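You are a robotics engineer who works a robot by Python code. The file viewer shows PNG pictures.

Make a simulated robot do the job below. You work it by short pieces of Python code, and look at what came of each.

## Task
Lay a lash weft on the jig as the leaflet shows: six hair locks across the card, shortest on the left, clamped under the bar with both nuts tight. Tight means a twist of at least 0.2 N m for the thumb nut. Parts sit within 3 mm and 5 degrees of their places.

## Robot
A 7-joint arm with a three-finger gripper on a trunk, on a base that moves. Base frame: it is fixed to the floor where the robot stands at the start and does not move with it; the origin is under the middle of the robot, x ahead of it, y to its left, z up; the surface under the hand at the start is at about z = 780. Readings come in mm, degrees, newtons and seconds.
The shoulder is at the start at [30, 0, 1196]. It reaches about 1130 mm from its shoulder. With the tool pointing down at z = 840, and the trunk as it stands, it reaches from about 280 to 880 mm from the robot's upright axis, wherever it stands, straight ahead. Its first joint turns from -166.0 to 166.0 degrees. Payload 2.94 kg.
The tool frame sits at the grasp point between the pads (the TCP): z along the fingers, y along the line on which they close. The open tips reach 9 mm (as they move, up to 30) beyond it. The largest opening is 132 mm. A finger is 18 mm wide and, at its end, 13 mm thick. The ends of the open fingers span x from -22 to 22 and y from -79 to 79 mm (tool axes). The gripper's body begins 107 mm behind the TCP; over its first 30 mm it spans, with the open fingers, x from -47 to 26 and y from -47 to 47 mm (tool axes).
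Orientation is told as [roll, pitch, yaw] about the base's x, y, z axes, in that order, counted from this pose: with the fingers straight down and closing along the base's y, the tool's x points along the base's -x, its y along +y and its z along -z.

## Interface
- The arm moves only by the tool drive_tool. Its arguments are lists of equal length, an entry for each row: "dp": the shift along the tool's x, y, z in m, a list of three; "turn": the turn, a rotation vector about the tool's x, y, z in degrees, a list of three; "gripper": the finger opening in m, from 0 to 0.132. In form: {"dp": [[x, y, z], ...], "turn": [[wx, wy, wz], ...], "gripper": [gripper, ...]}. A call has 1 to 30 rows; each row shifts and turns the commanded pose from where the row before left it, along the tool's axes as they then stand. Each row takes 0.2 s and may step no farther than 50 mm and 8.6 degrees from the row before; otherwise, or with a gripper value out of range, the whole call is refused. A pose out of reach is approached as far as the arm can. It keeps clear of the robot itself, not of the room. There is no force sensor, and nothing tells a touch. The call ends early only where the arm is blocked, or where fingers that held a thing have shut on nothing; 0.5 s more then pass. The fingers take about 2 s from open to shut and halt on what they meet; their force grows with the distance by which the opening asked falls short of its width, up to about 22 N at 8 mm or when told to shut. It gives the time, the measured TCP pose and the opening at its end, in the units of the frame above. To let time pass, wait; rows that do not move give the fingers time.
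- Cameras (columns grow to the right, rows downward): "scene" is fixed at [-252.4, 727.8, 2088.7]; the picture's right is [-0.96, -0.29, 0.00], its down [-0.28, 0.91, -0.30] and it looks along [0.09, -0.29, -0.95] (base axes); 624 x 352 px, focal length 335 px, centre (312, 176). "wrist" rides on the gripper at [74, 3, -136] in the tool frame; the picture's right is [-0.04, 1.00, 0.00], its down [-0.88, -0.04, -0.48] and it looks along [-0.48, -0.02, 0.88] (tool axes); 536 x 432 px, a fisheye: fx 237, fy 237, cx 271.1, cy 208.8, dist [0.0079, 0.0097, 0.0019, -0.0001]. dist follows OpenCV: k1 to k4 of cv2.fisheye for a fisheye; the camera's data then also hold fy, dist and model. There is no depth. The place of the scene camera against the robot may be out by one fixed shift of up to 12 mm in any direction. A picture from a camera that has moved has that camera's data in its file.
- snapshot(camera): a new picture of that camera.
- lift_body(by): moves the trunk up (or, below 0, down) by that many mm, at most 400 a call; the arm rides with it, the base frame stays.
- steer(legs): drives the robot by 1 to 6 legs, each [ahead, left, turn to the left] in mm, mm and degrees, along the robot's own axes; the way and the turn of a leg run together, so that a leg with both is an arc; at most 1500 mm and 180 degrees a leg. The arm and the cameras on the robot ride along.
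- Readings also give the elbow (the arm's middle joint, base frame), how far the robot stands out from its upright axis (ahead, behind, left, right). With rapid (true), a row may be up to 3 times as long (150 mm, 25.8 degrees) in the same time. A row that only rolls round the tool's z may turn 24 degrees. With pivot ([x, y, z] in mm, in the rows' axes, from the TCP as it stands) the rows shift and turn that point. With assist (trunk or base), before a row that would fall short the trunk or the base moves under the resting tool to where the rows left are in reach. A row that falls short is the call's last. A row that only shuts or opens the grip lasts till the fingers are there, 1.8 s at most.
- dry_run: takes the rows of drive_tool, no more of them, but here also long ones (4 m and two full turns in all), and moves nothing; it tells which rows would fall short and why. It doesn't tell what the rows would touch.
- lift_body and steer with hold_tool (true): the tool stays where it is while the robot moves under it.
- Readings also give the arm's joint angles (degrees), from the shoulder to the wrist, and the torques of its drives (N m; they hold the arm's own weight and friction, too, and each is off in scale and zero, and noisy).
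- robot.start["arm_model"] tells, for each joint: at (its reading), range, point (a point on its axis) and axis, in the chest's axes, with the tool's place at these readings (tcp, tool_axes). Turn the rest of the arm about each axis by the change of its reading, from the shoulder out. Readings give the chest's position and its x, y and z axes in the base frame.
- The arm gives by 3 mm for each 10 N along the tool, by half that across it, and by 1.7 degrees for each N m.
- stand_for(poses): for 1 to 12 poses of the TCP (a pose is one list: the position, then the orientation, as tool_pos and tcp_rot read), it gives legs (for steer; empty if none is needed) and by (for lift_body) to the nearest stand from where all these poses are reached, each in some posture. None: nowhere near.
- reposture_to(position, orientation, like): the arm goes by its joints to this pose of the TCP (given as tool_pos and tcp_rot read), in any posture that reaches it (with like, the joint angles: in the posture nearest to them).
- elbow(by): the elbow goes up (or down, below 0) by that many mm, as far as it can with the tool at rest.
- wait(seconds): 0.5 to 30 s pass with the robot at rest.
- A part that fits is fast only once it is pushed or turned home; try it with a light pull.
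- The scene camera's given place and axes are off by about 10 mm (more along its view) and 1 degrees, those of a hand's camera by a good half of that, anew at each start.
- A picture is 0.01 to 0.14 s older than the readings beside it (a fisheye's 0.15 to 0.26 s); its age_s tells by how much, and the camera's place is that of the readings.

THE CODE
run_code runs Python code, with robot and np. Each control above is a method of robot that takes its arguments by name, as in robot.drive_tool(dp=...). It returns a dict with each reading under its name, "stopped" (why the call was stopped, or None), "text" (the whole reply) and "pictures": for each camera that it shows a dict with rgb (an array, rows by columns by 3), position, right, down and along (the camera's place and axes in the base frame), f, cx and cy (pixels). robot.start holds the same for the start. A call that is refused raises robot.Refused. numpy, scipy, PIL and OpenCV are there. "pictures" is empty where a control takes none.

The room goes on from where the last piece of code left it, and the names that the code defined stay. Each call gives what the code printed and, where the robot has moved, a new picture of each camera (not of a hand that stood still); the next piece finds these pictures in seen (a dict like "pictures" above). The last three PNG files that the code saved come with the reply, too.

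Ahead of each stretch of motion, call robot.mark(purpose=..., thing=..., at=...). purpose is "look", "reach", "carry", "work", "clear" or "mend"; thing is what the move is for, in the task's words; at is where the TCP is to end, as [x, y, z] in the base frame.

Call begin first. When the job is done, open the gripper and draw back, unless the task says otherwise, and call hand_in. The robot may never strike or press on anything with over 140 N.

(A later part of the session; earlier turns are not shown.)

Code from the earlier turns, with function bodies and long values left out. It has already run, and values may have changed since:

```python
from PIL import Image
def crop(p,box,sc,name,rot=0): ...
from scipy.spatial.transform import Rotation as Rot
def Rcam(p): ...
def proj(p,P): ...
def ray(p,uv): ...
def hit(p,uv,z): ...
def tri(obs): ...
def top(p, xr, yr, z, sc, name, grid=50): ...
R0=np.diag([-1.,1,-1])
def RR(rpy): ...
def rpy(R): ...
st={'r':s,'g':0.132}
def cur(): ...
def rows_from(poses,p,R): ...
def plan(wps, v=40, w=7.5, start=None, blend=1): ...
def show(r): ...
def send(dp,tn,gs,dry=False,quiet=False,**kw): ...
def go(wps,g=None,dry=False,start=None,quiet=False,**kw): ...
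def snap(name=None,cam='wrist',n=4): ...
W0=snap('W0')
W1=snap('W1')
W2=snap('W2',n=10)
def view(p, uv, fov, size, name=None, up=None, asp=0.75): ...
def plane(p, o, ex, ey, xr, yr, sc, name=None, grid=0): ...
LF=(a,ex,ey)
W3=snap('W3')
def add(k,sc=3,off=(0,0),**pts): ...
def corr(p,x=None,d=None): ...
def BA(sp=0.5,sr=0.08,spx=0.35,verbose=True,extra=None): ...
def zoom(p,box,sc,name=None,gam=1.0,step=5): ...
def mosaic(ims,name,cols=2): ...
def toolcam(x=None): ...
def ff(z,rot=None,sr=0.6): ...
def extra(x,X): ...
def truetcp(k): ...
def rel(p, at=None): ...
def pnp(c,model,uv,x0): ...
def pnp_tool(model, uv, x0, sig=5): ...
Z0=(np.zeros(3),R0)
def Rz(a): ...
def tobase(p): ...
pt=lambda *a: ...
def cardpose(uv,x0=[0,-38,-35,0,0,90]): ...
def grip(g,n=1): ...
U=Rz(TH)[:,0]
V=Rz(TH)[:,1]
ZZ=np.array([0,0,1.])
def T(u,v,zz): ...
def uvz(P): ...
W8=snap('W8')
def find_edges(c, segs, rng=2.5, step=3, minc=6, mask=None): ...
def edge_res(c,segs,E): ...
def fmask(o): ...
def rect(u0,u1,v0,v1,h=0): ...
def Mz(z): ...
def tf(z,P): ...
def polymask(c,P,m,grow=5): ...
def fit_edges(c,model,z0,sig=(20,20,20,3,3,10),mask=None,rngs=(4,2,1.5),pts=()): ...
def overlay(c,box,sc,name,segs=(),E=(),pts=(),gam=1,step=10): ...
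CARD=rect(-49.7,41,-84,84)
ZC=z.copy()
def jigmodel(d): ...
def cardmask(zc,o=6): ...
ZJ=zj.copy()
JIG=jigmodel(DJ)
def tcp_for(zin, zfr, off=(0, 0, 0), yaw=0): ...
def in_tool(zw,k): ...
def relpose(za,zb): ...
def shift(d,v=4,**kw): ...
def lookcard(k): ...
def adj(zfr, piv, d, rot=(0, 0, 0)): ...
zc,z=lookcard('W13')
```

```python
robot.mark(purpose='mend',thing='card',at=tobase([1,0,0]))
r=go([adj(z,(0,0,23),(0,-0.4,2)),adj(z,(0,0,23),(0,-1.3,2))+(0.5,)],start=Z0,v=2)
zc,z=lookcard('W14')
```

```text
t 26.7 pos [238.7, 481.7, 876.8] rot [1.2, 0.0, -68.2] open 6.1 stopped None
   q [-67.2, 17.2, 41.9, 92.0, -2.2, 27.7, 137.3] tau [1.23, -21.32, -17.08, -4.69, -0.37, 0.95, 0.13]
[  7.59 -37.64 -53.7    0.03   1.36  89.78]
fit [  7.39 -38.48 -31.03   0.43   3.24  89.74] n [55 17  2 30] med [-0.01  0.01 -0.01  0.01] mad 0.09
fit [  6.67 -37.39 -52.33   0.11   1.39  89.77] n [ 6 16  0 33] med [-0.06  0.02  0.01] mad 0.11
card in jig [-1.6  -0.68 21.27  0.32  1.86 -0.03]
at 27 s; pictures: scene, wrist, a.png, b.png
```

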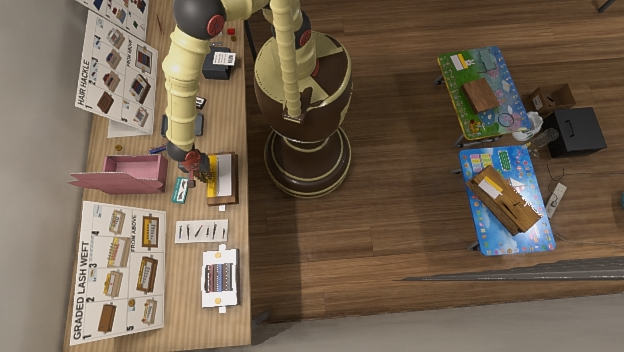

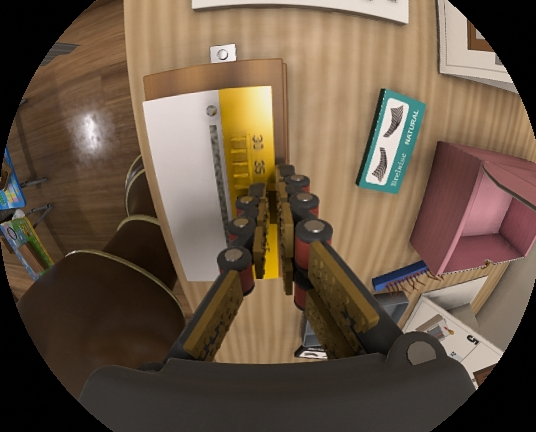

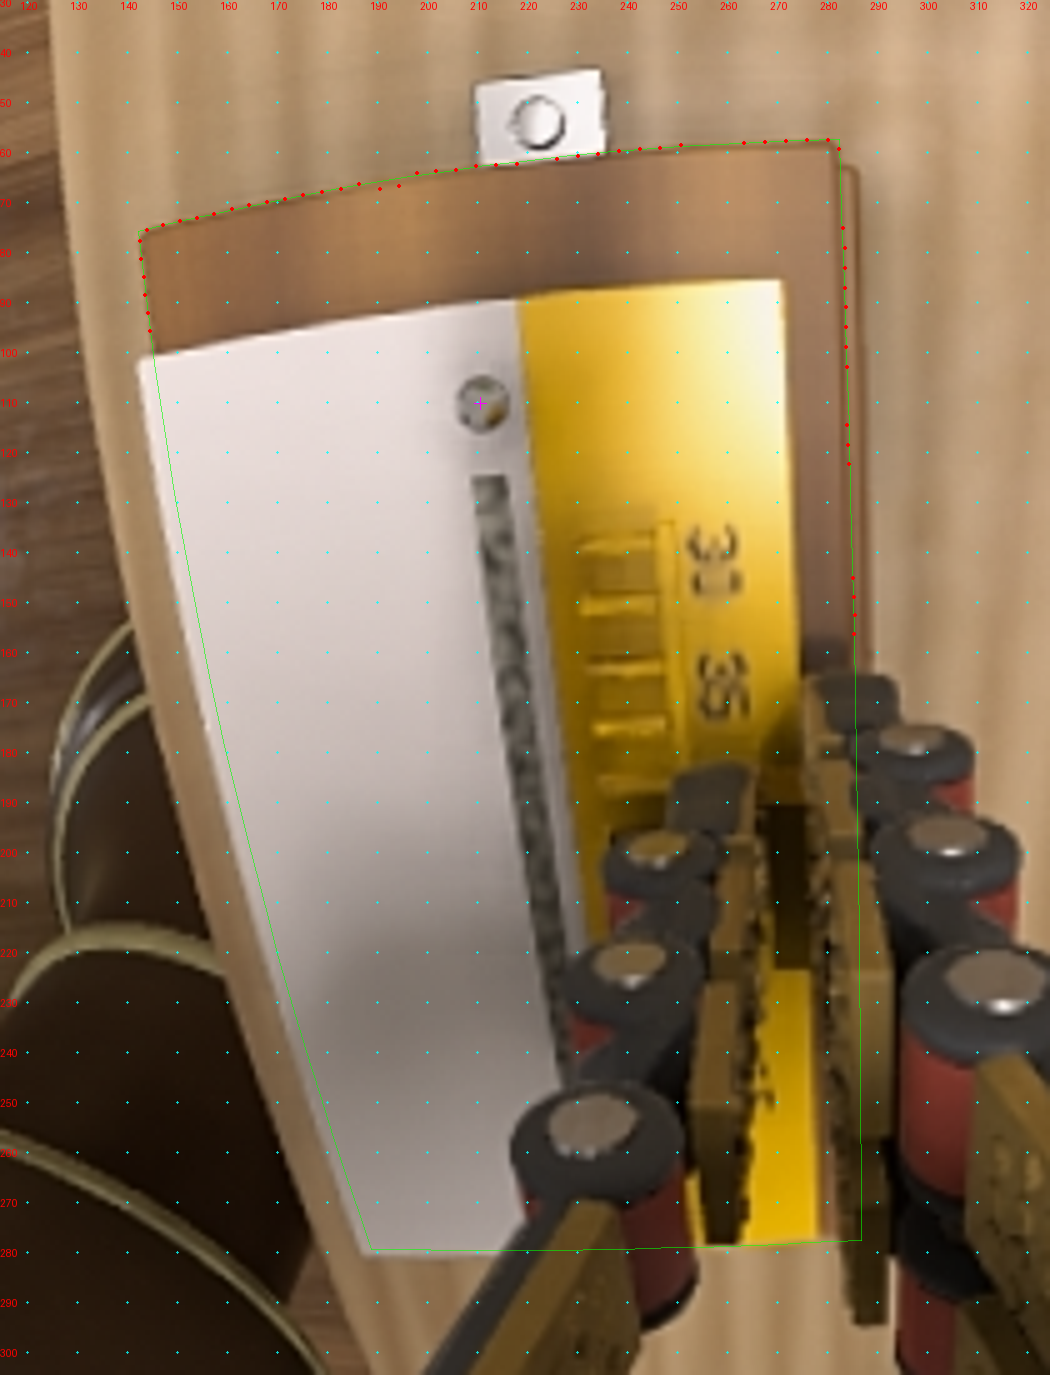

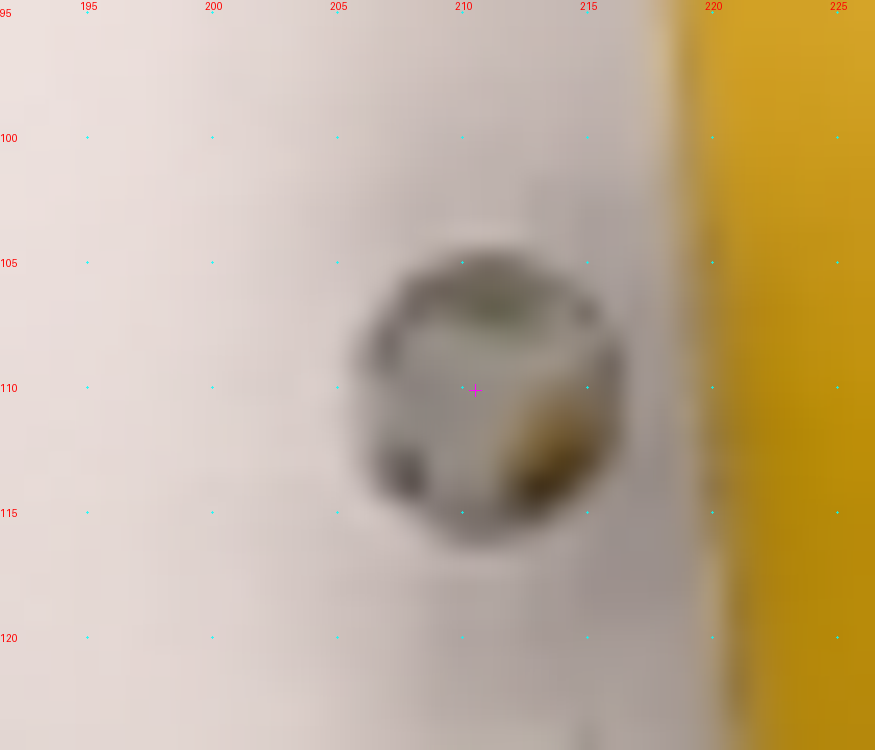

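```python
ZJT=z.copy()
r=send([[0.0005,0,-0.0012],[0,0,0]],[[0,0,0]]*2,[0,0.016])
zc,z=lookcard('W15')
S=snap('S15','scene'); zoom(S,(180,135,260,225),10,'c.png',step=10)
```

```text
t 27.5 pos [238.1, 482.0, 877.1] rot [1.1, -0.1, -68.2] open 16.0 stopped None
   q [-67.2, 17.2, 41.9, 92.1, -2.2, 27.7, 137.3] tau [0.74, -23.25, -20.21, -7.4, -0.21, 0.02, 0.07]
[  4.85 -37.18 -52.29   0.14   1.32  89.72]
fit [  6.57 -36.23 -30.14   0.21  11.45  89.82] n [50 45  7 30] med [-0.    0.   -0.01  0.  ] mad 0.1
fit [  5.47 -36.1  -52.08   0.19   1.28  89.74] n [ 6 16  0 34] med [ 0.01 -0.01 -0.01] mad 0.12
card in jig [-0.62 -1.03 21.94  0.01 10.17  0.04]
at 28 s; pictures: scene, wrist, a.png, b.png, c.png
```

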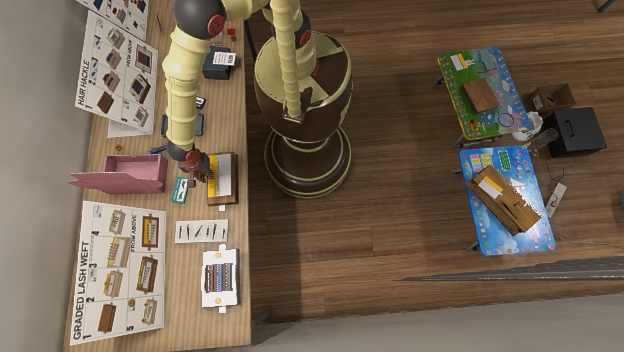

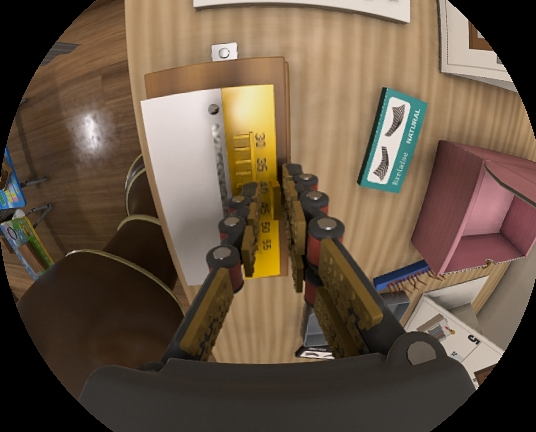

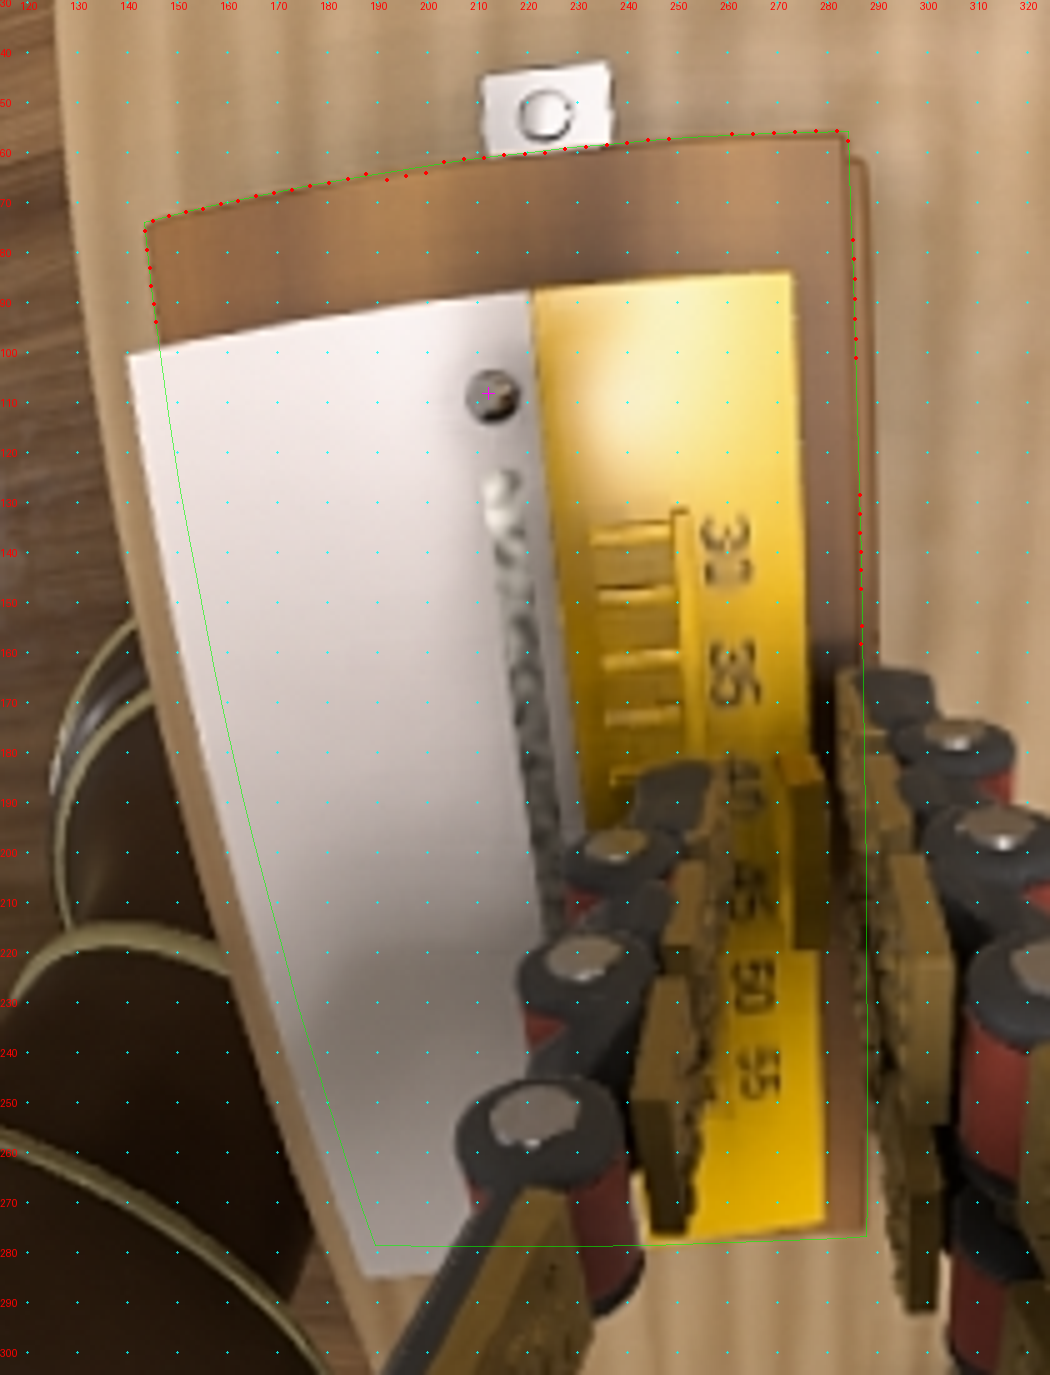

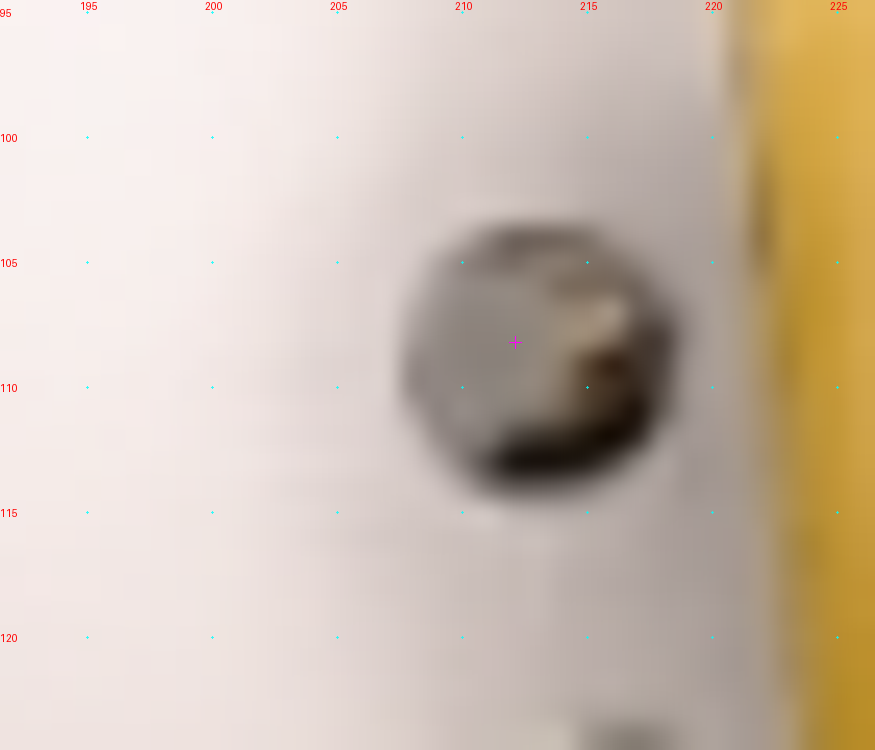

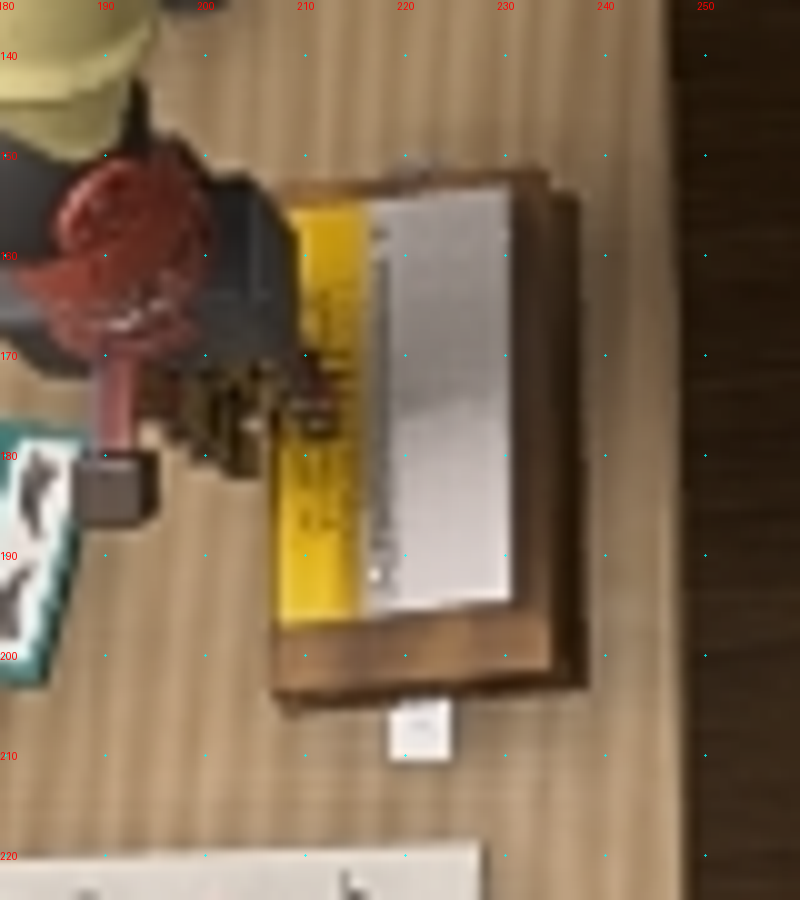

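```python
W=snap('W16'); zoom(W,(115,30,325,305),5,'a.png',step=10); zoom(W,(195,92,230,122),25,'b.png')
```

```text
at 28 s; pictures: a.png, b.png
```

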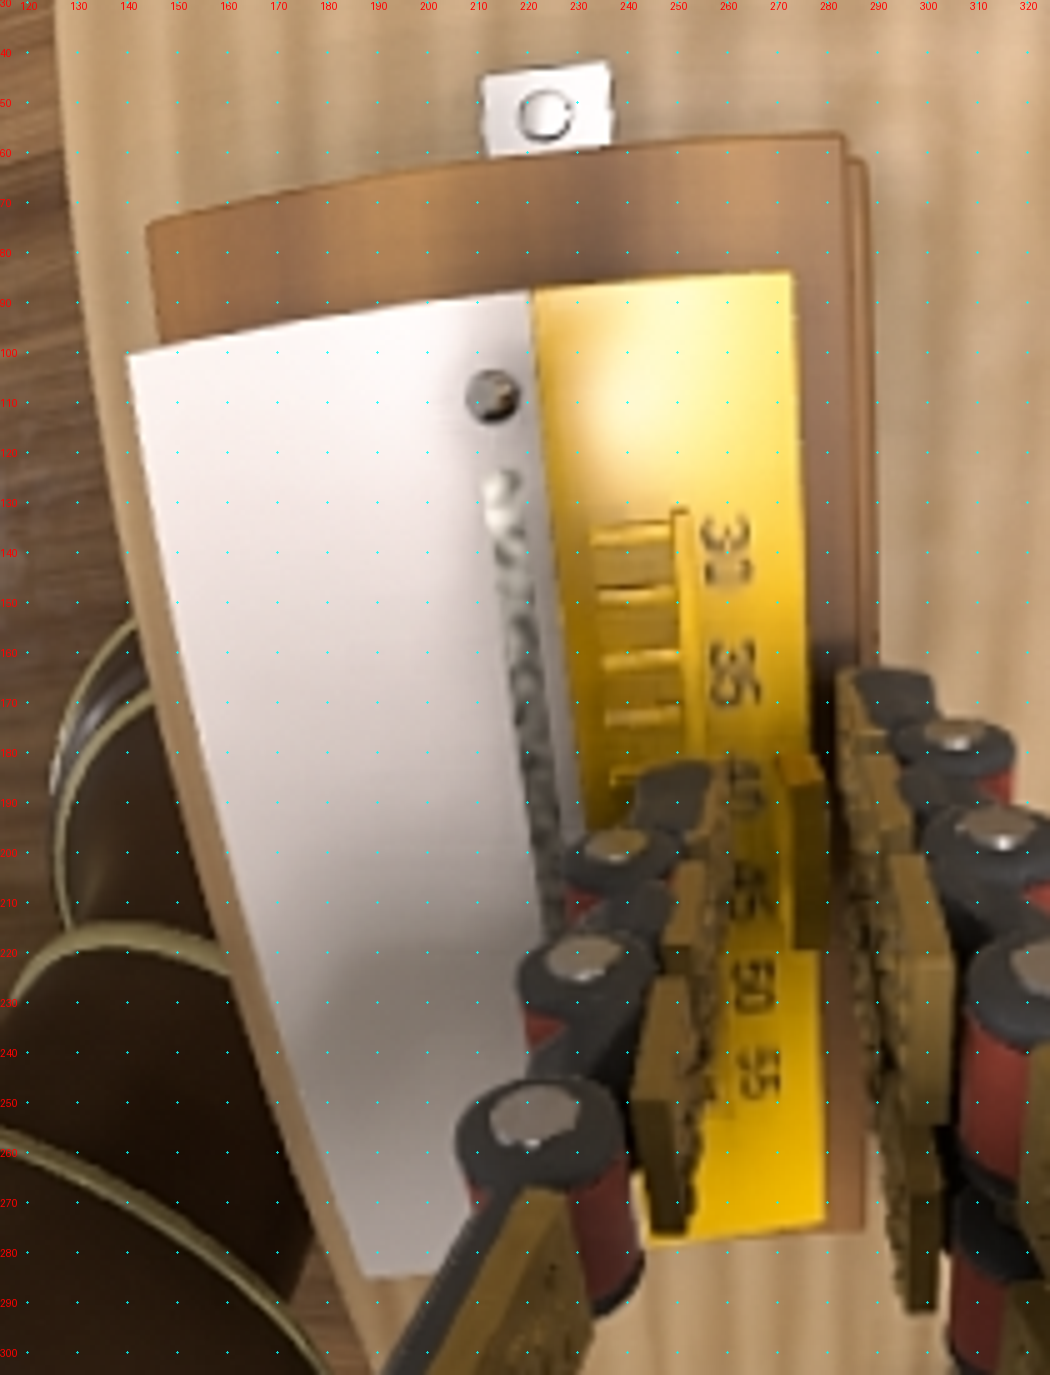

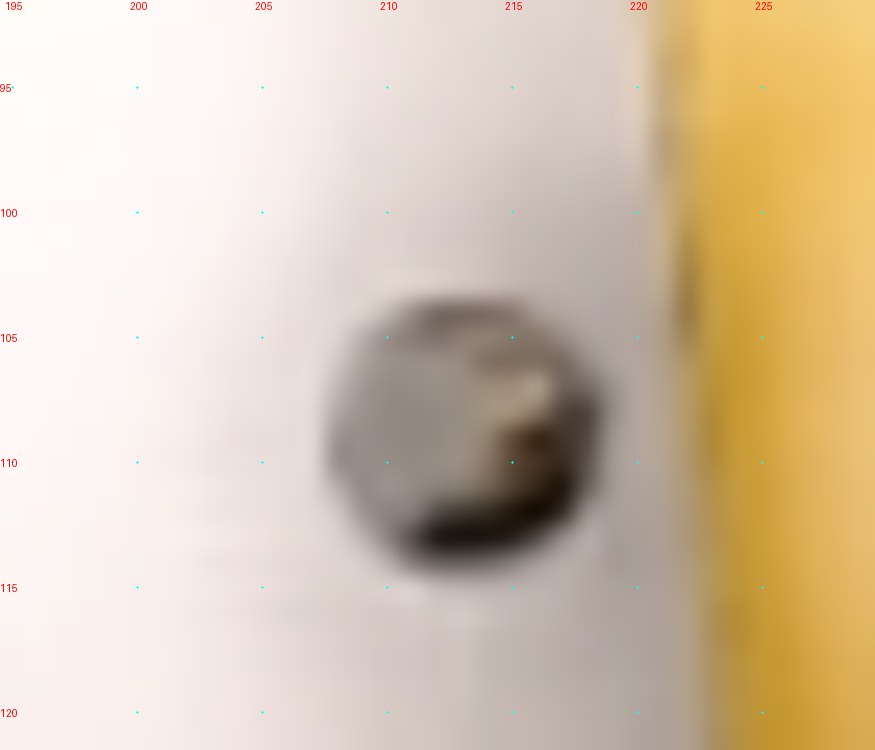

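```python
r=robot.wait(seconds=0.5); st['r']=r; show(r)
W=snap('W16'); mosaic([zoom(W,(115,30,325,305),3,step=10),zoom(W,(195,92,230,122),22)],'a.png')
v1=view(W0,(410,7),10,600,up=(0,0,1));v2=view(W1,(342,104),7,600,up=(0,0,1));v3=view(W8,(217,39),7,600,up=(0,0,1));v4=view(W3,(213,97),7,600,up=(0,0,1))
mosaic([Image.fromarray(v['rgb']) for v in(v1,v2,v3,v4)],'b.png')
a,ex,ey=LF
mosaic([plane(W2,a,ex,ey,(-212,-187),(-220,-192),25),plane(W2,a,ex,ey,(-137,-112),(-208,-180),25)],'c.png')
```

```text
t 28.0 pos [238.3, 482.2, 877.2] rot [1.1, -0.1, -68.2] open 16.0 stopped None
   q [-67.1, 17.2, 41.9, 92.0, -2.1, 27.8, 137.3] tau [0.13, -23.4, -19.99, -7.59, -0.28, -0.05, 0.15]
at 28 s; pictures: scene, wrist, a.png, b.png, c.png
```

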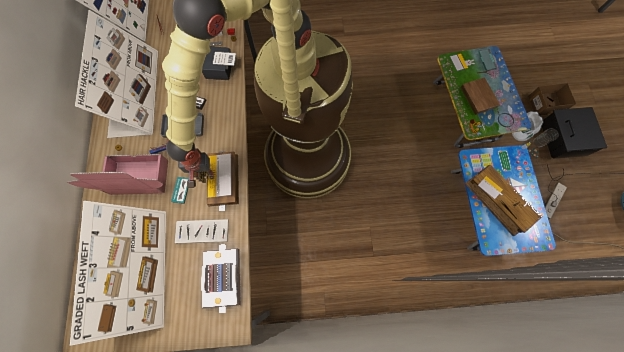

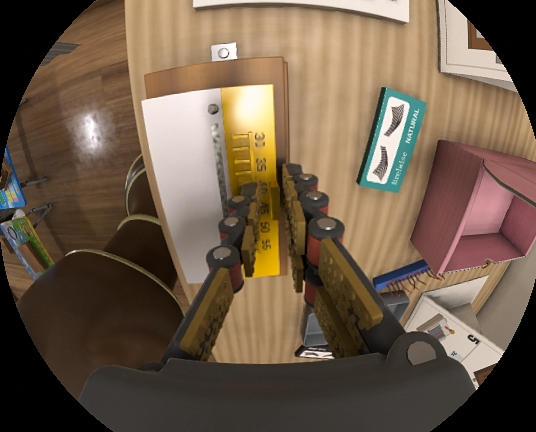

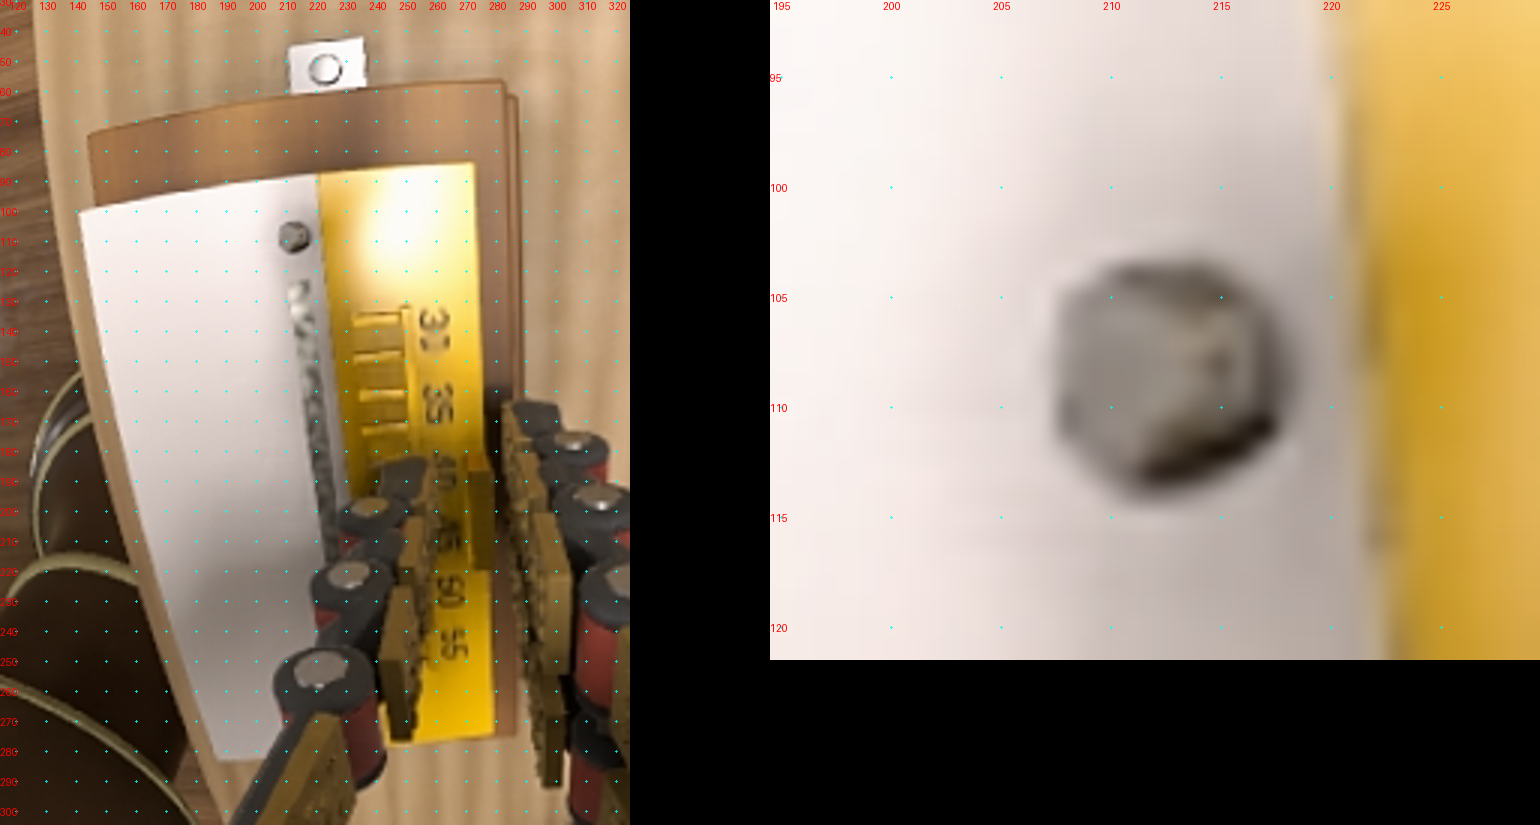

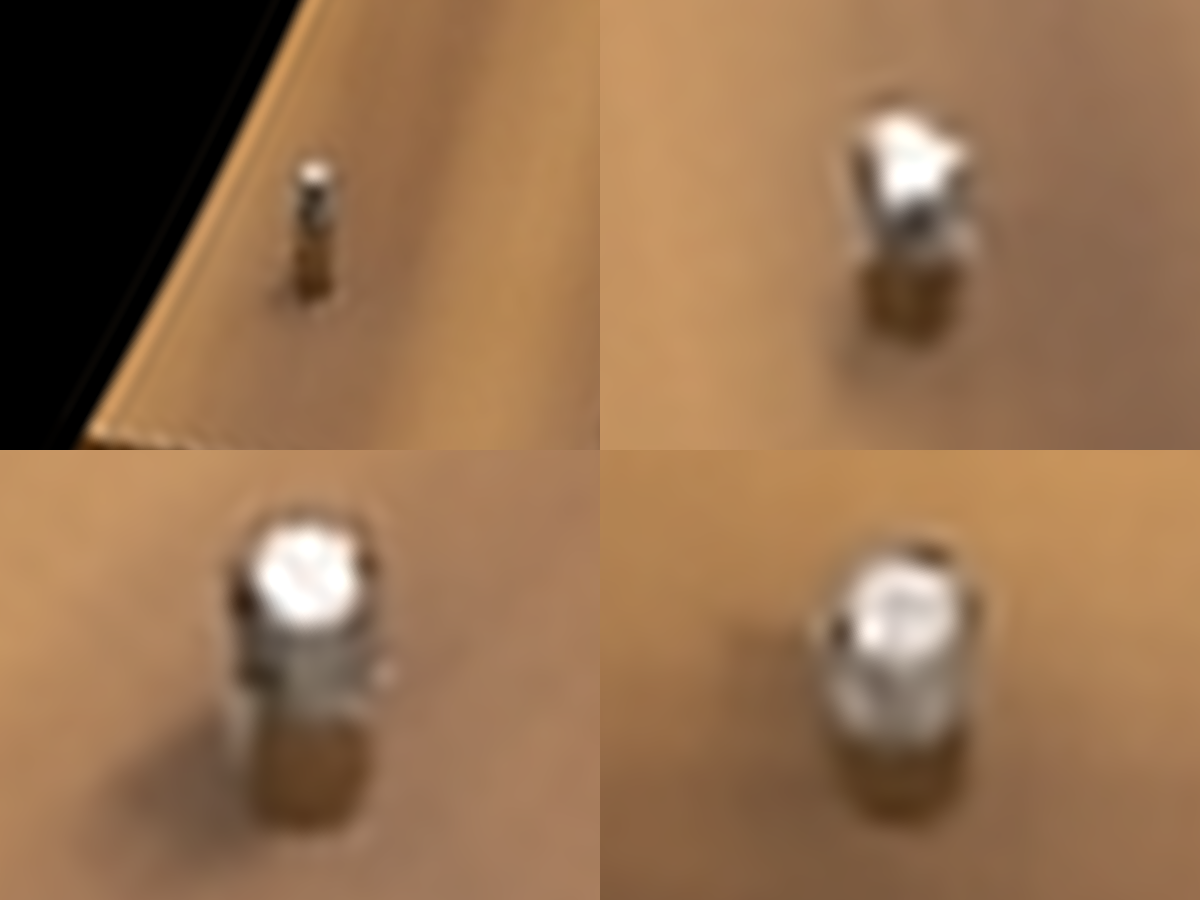

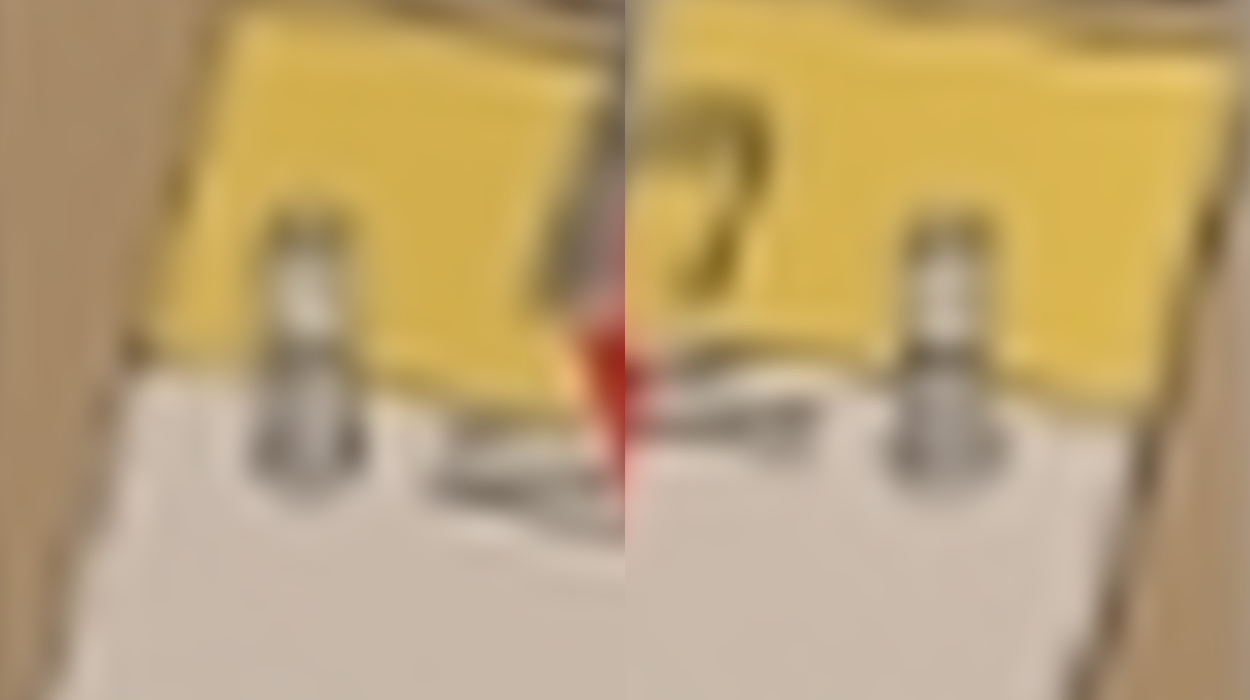

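```python
zc,_=fit_edges(rel(W,Z0),CARD,zc,sig=(20,20,20,10,10,10),mask=fmask(16))
ims=[]
for i in range(2):
    r=robot.wait(seconds=0.5); st['r']=r
    W=snap('W17'); zc,_=fit_edges(rel(W,Z0),CARD,zc,sig=(20,20,20,10,10,10),mask=fmask(16),rngs=(6,3,1.5))
    ims+=[zoom(W,(115,30,325,305),2,step=10),zoom(W,(195,92,230,122),18)]
mosaic(ims,'a.png')
```

```text
fit [  6.38 -36.79 -31.11   0.1    9.7   89.79] n [51 47  6 30] med [ 0.   -0.01  0.   -0.  ] mad 0.1
fit [  6.52 -36.97 -31.16   0.2    9.39  89.77] n [51 47  6 30] med [-0.    0.02 -0.02 -0.  ] mad 0.1
fit [  6.54 -36.99 -31.19   0.22   9.32  89.78] n [51 47  6 30] med [ 0.    0.01 -0.04  0.01] mad 0.1
at 29 s; pictures: scene, wrist, a.png
```

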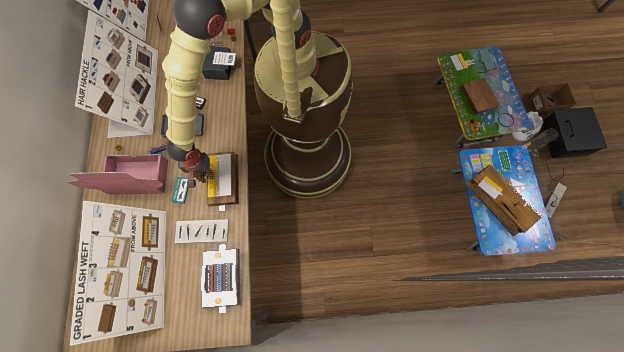

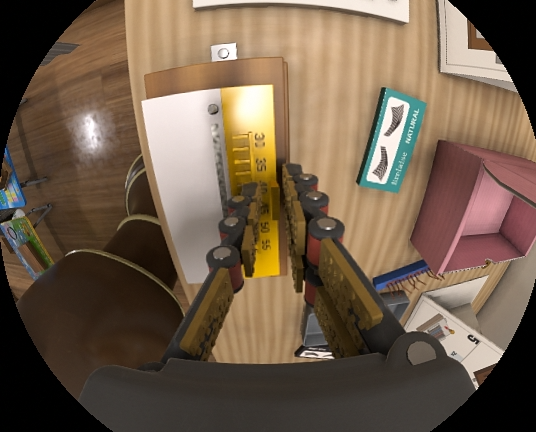

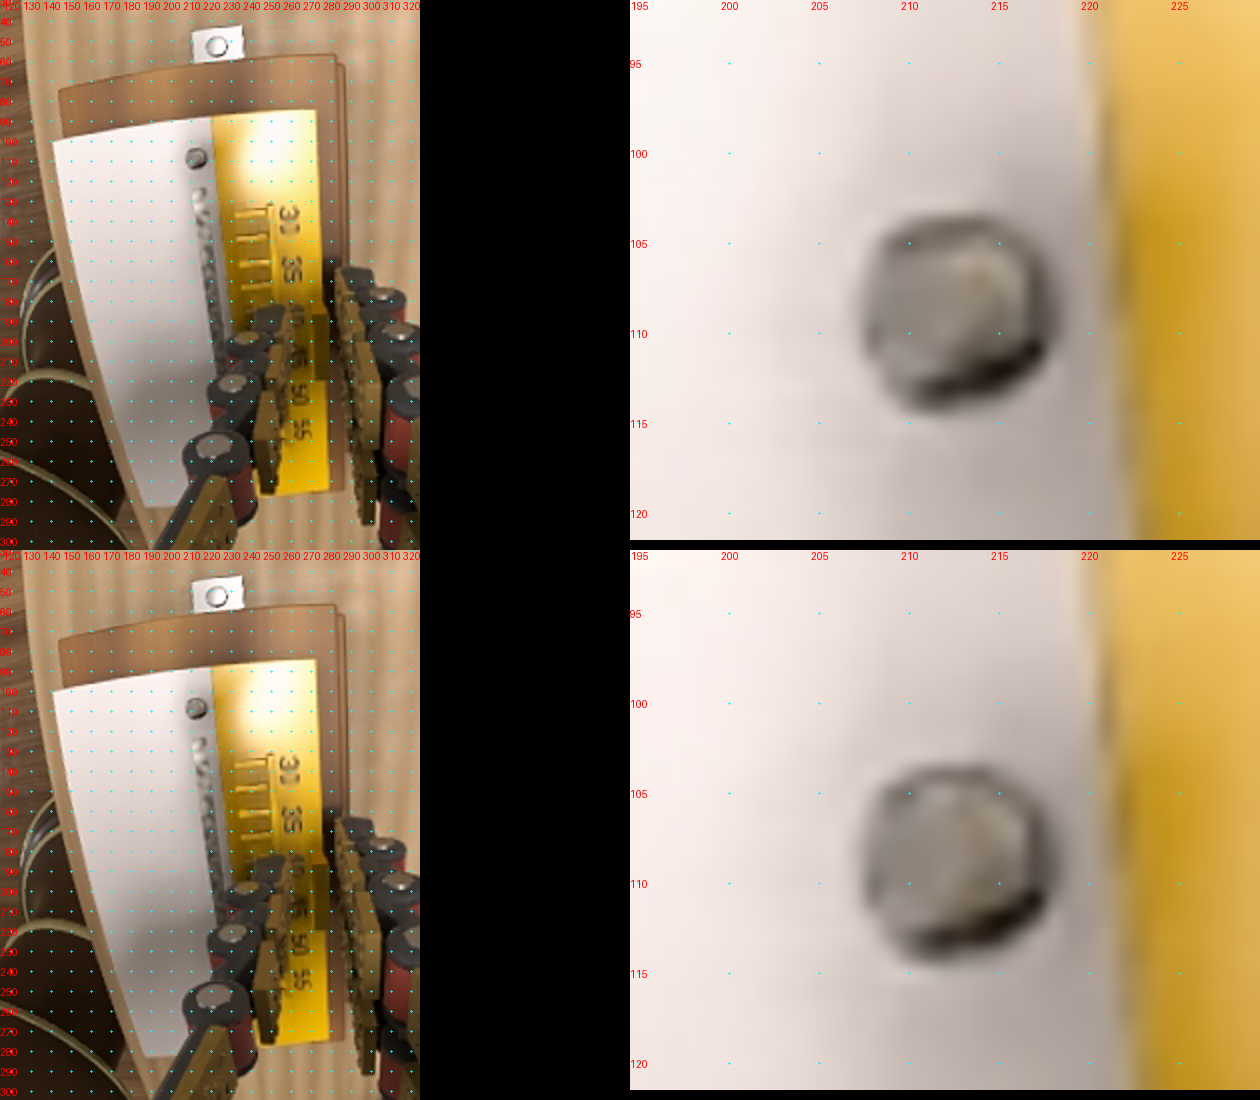

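```python
z=np.array([5.9,-37.2,-54.0,0.1,1.3,89.75])
def inj(z,u,v,h,yaw=-90,R=None): return tf(z,(u,v,h)),Mz(z)@(Rz(yaw) if R is None else R)@R0
robot.mark(purpose='work',thing='card',at=tobase(inj(z,-2.5,0,34)[0]))
poses=plan([inj(z,38,5,68),inj(z,5,0,68),inj(z,-2.5,0,60)],v=14,start=Z0)
n1=len(poses)
poses+=plan([inj(z,-2.5,0,47)],v=3.5,start=poses[-1])
dp,tn=rows_from(poses,*Z0)
r=send(dp,tn,[0.016]*2+[0.0]*(len(dp)-2))
W=snap('W18'); zoom(W,(115,30,375,305),5,'a.png',step=10)
print(in_tool(ZJ,'W18'))
zc,_=fit_edges(rel(W,Z0),CARD,[0,2.5,-30,0,0,90],sig=(20,20,20,10,10,10),mask=fmask(0),rngs=(8,4,1.5))
```

```text
t 31.7 pos [205.1, 462.3, 868.5] rot [0.2, 0.0, -68.6] open 0.0 stopped None
   q [-69.4, 15.1, 43.6, 95.5, -0.4, 25.4, 138.4] tau [0.38, -21.87, -19.4, -6.97, -0.19, -0.12, 0.09]
[ -0.67   0.   -45.93  -0.01   0.17  90.25]
fit [  0.42   2.08 -42.15   0.1    1.74  90.11] n [43 25  0 30] med [0. 0. 0.] mad 0.1
at 32 s; pictures: scene, wrist, a.png
```

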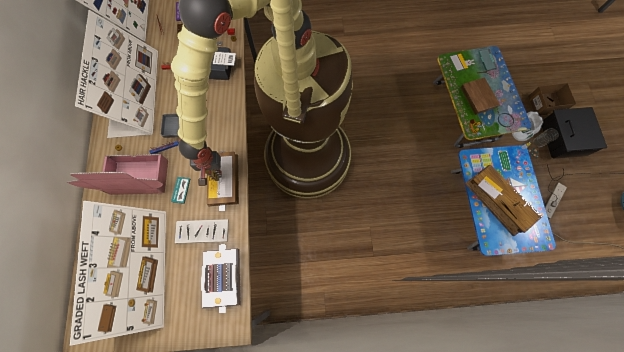

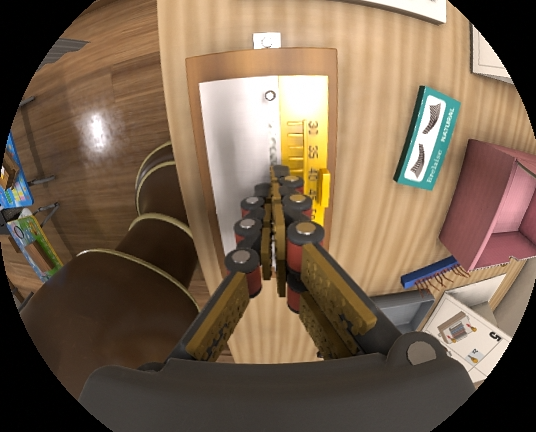

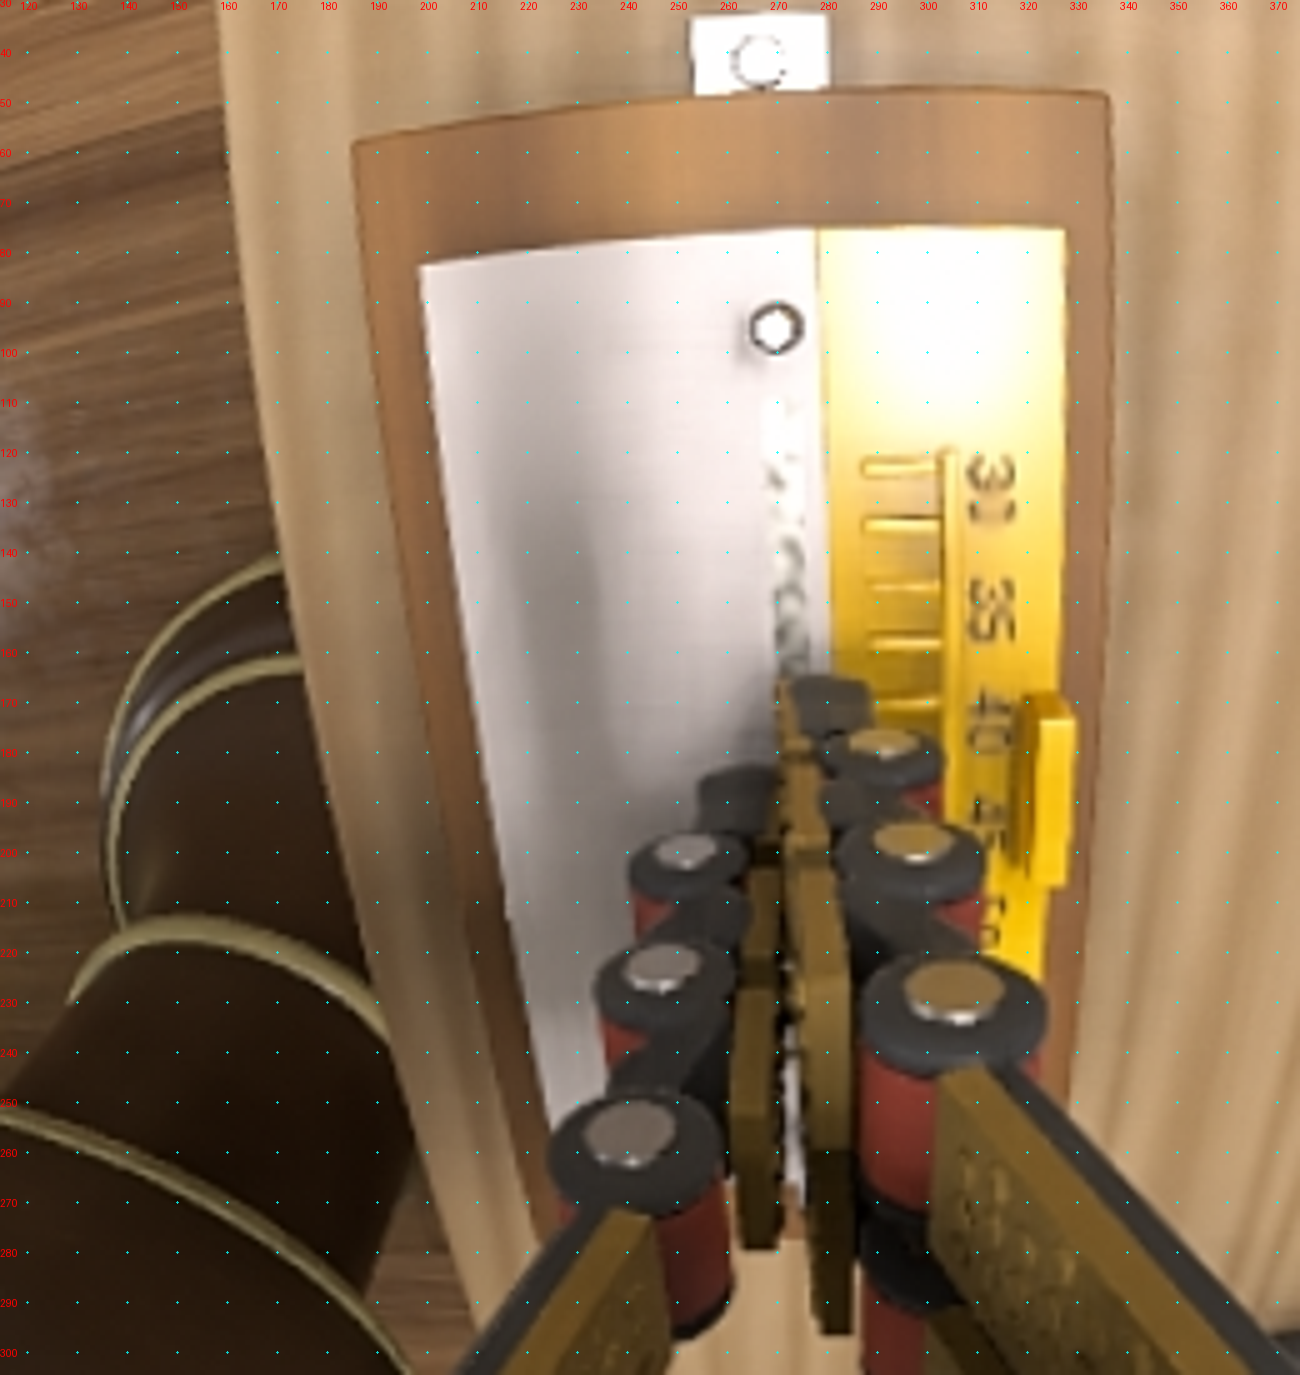

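```python
r=go([(np.array([0,0,-10.]),R0,7),(np.array([0,0,-15.]),R0,2.5)],start=Z0)
W=snap('W19'); c=rel(W,Z0)
z0=in_tool(ZJ,'W19');print(z0)
zc,E1=fit_edges(c,CARD,[0.4,2.3,-31,0,0,90.1],sig=(20,20,20,.3,.3,10),mask=fmask(0),rngs=(6,3,1.5))
z,E=fit_edges(c,JIG,zc-[0,0,3,0,0,0],sig=(3,3,3,.3,.3,1),mask=fmask(0),rngs=(3,1.5))
print(relpose(zc,z))
overlay(c,(155,30,375,305),5,'a.png',np.r_[tf(z,JIG),tf(zc,CARD)],E+E1,[tf(z,(0,70,29))])
```

```text
t 32.9 pos [205.5, 463.4, 853.3] rot [0.2, 0.0, -68.6] open 0.0 stopped None
   q [-69.4, 16.5, 44.2, 94.7, -0.4, 24.1, 138.4] tau [0.99, -20.81, -17.92, -6.12, -0.23, 0.02, 0.06]
[ -0.08   0.82 -32.3    0.04   0.18  90.26]
fit [  0.51   2.03 -27.59   0.15   0.05  90.09] n [41 24  0 30] med [ 0.   -0.01 -0.01] mad 0.1
fit [  0.1    2.72 -32.1    0.33   0.08  90.27] n [44 44  0 34] med [0.   0.01 0.  ] mad 0.11
[-0.7  -0.38  4.5  -0.18 -0.03 -0.19]
at 33 s; pictures: scene, wrist, a.png
```

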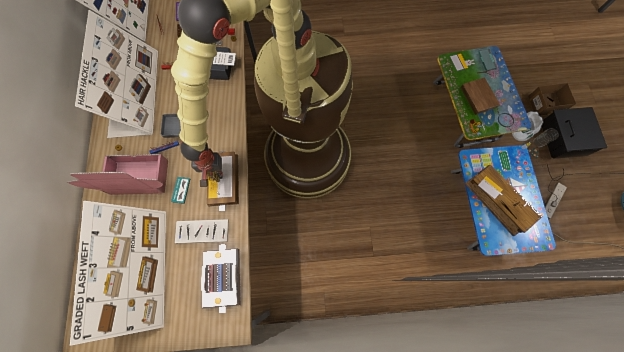

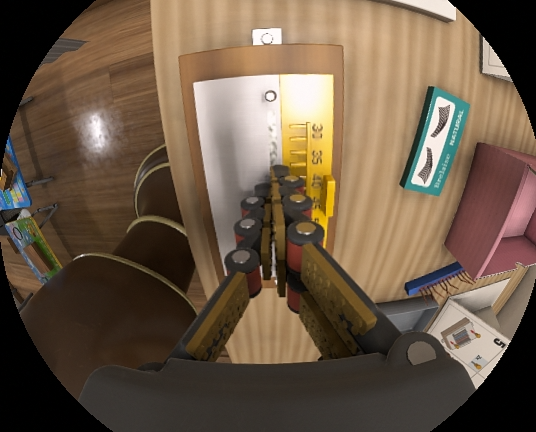

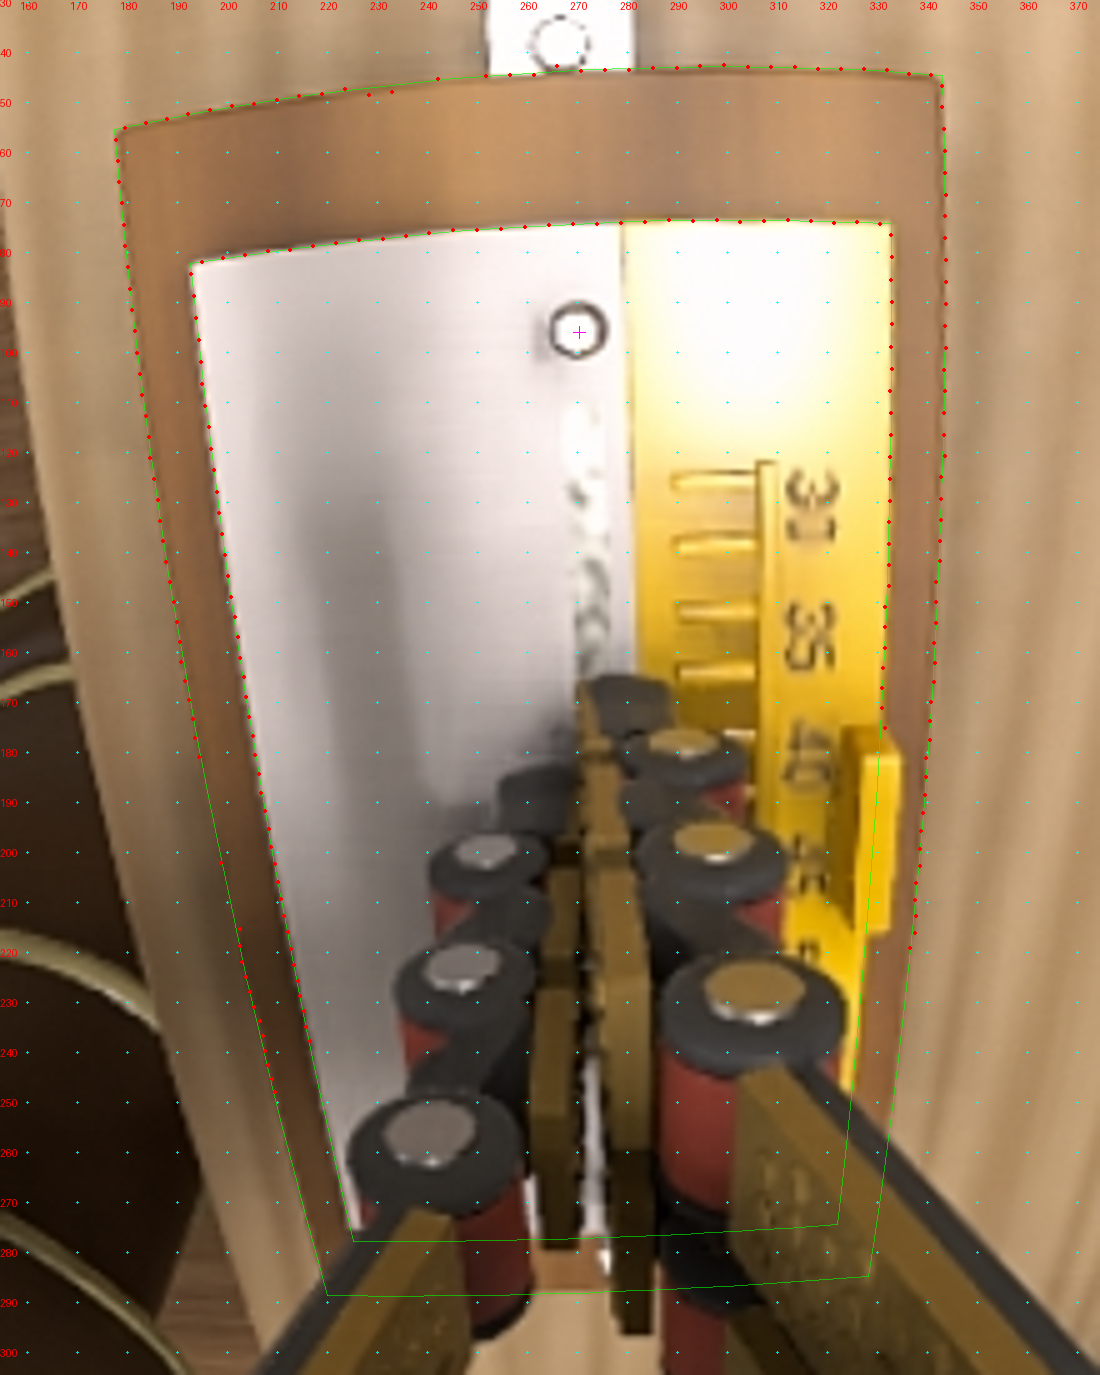

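```python
def tview(c,u,v,h,sc,name,grid=10): return plane(c,ZZ*h,-V,-U,(-v[1],-v[0]),(-u[1],-u[0]),sc,name,grid)
mosaic([tview(corr('W1'),(330,550),(490,620),792,5,None),tview(corr('W2'),(330,550),(490,620),792,5,None)],'a.png')
print(uvz(cur()[0]),uvz(ZJ[:3]))
v=view(W2,(200,52),22,1200,'b.png',up=(0,0,1))
```

```text
[361.66 355.21 853.3 ] [362.59 354.03 822.65]
at 33 s; pictures: a.png, b.png
```

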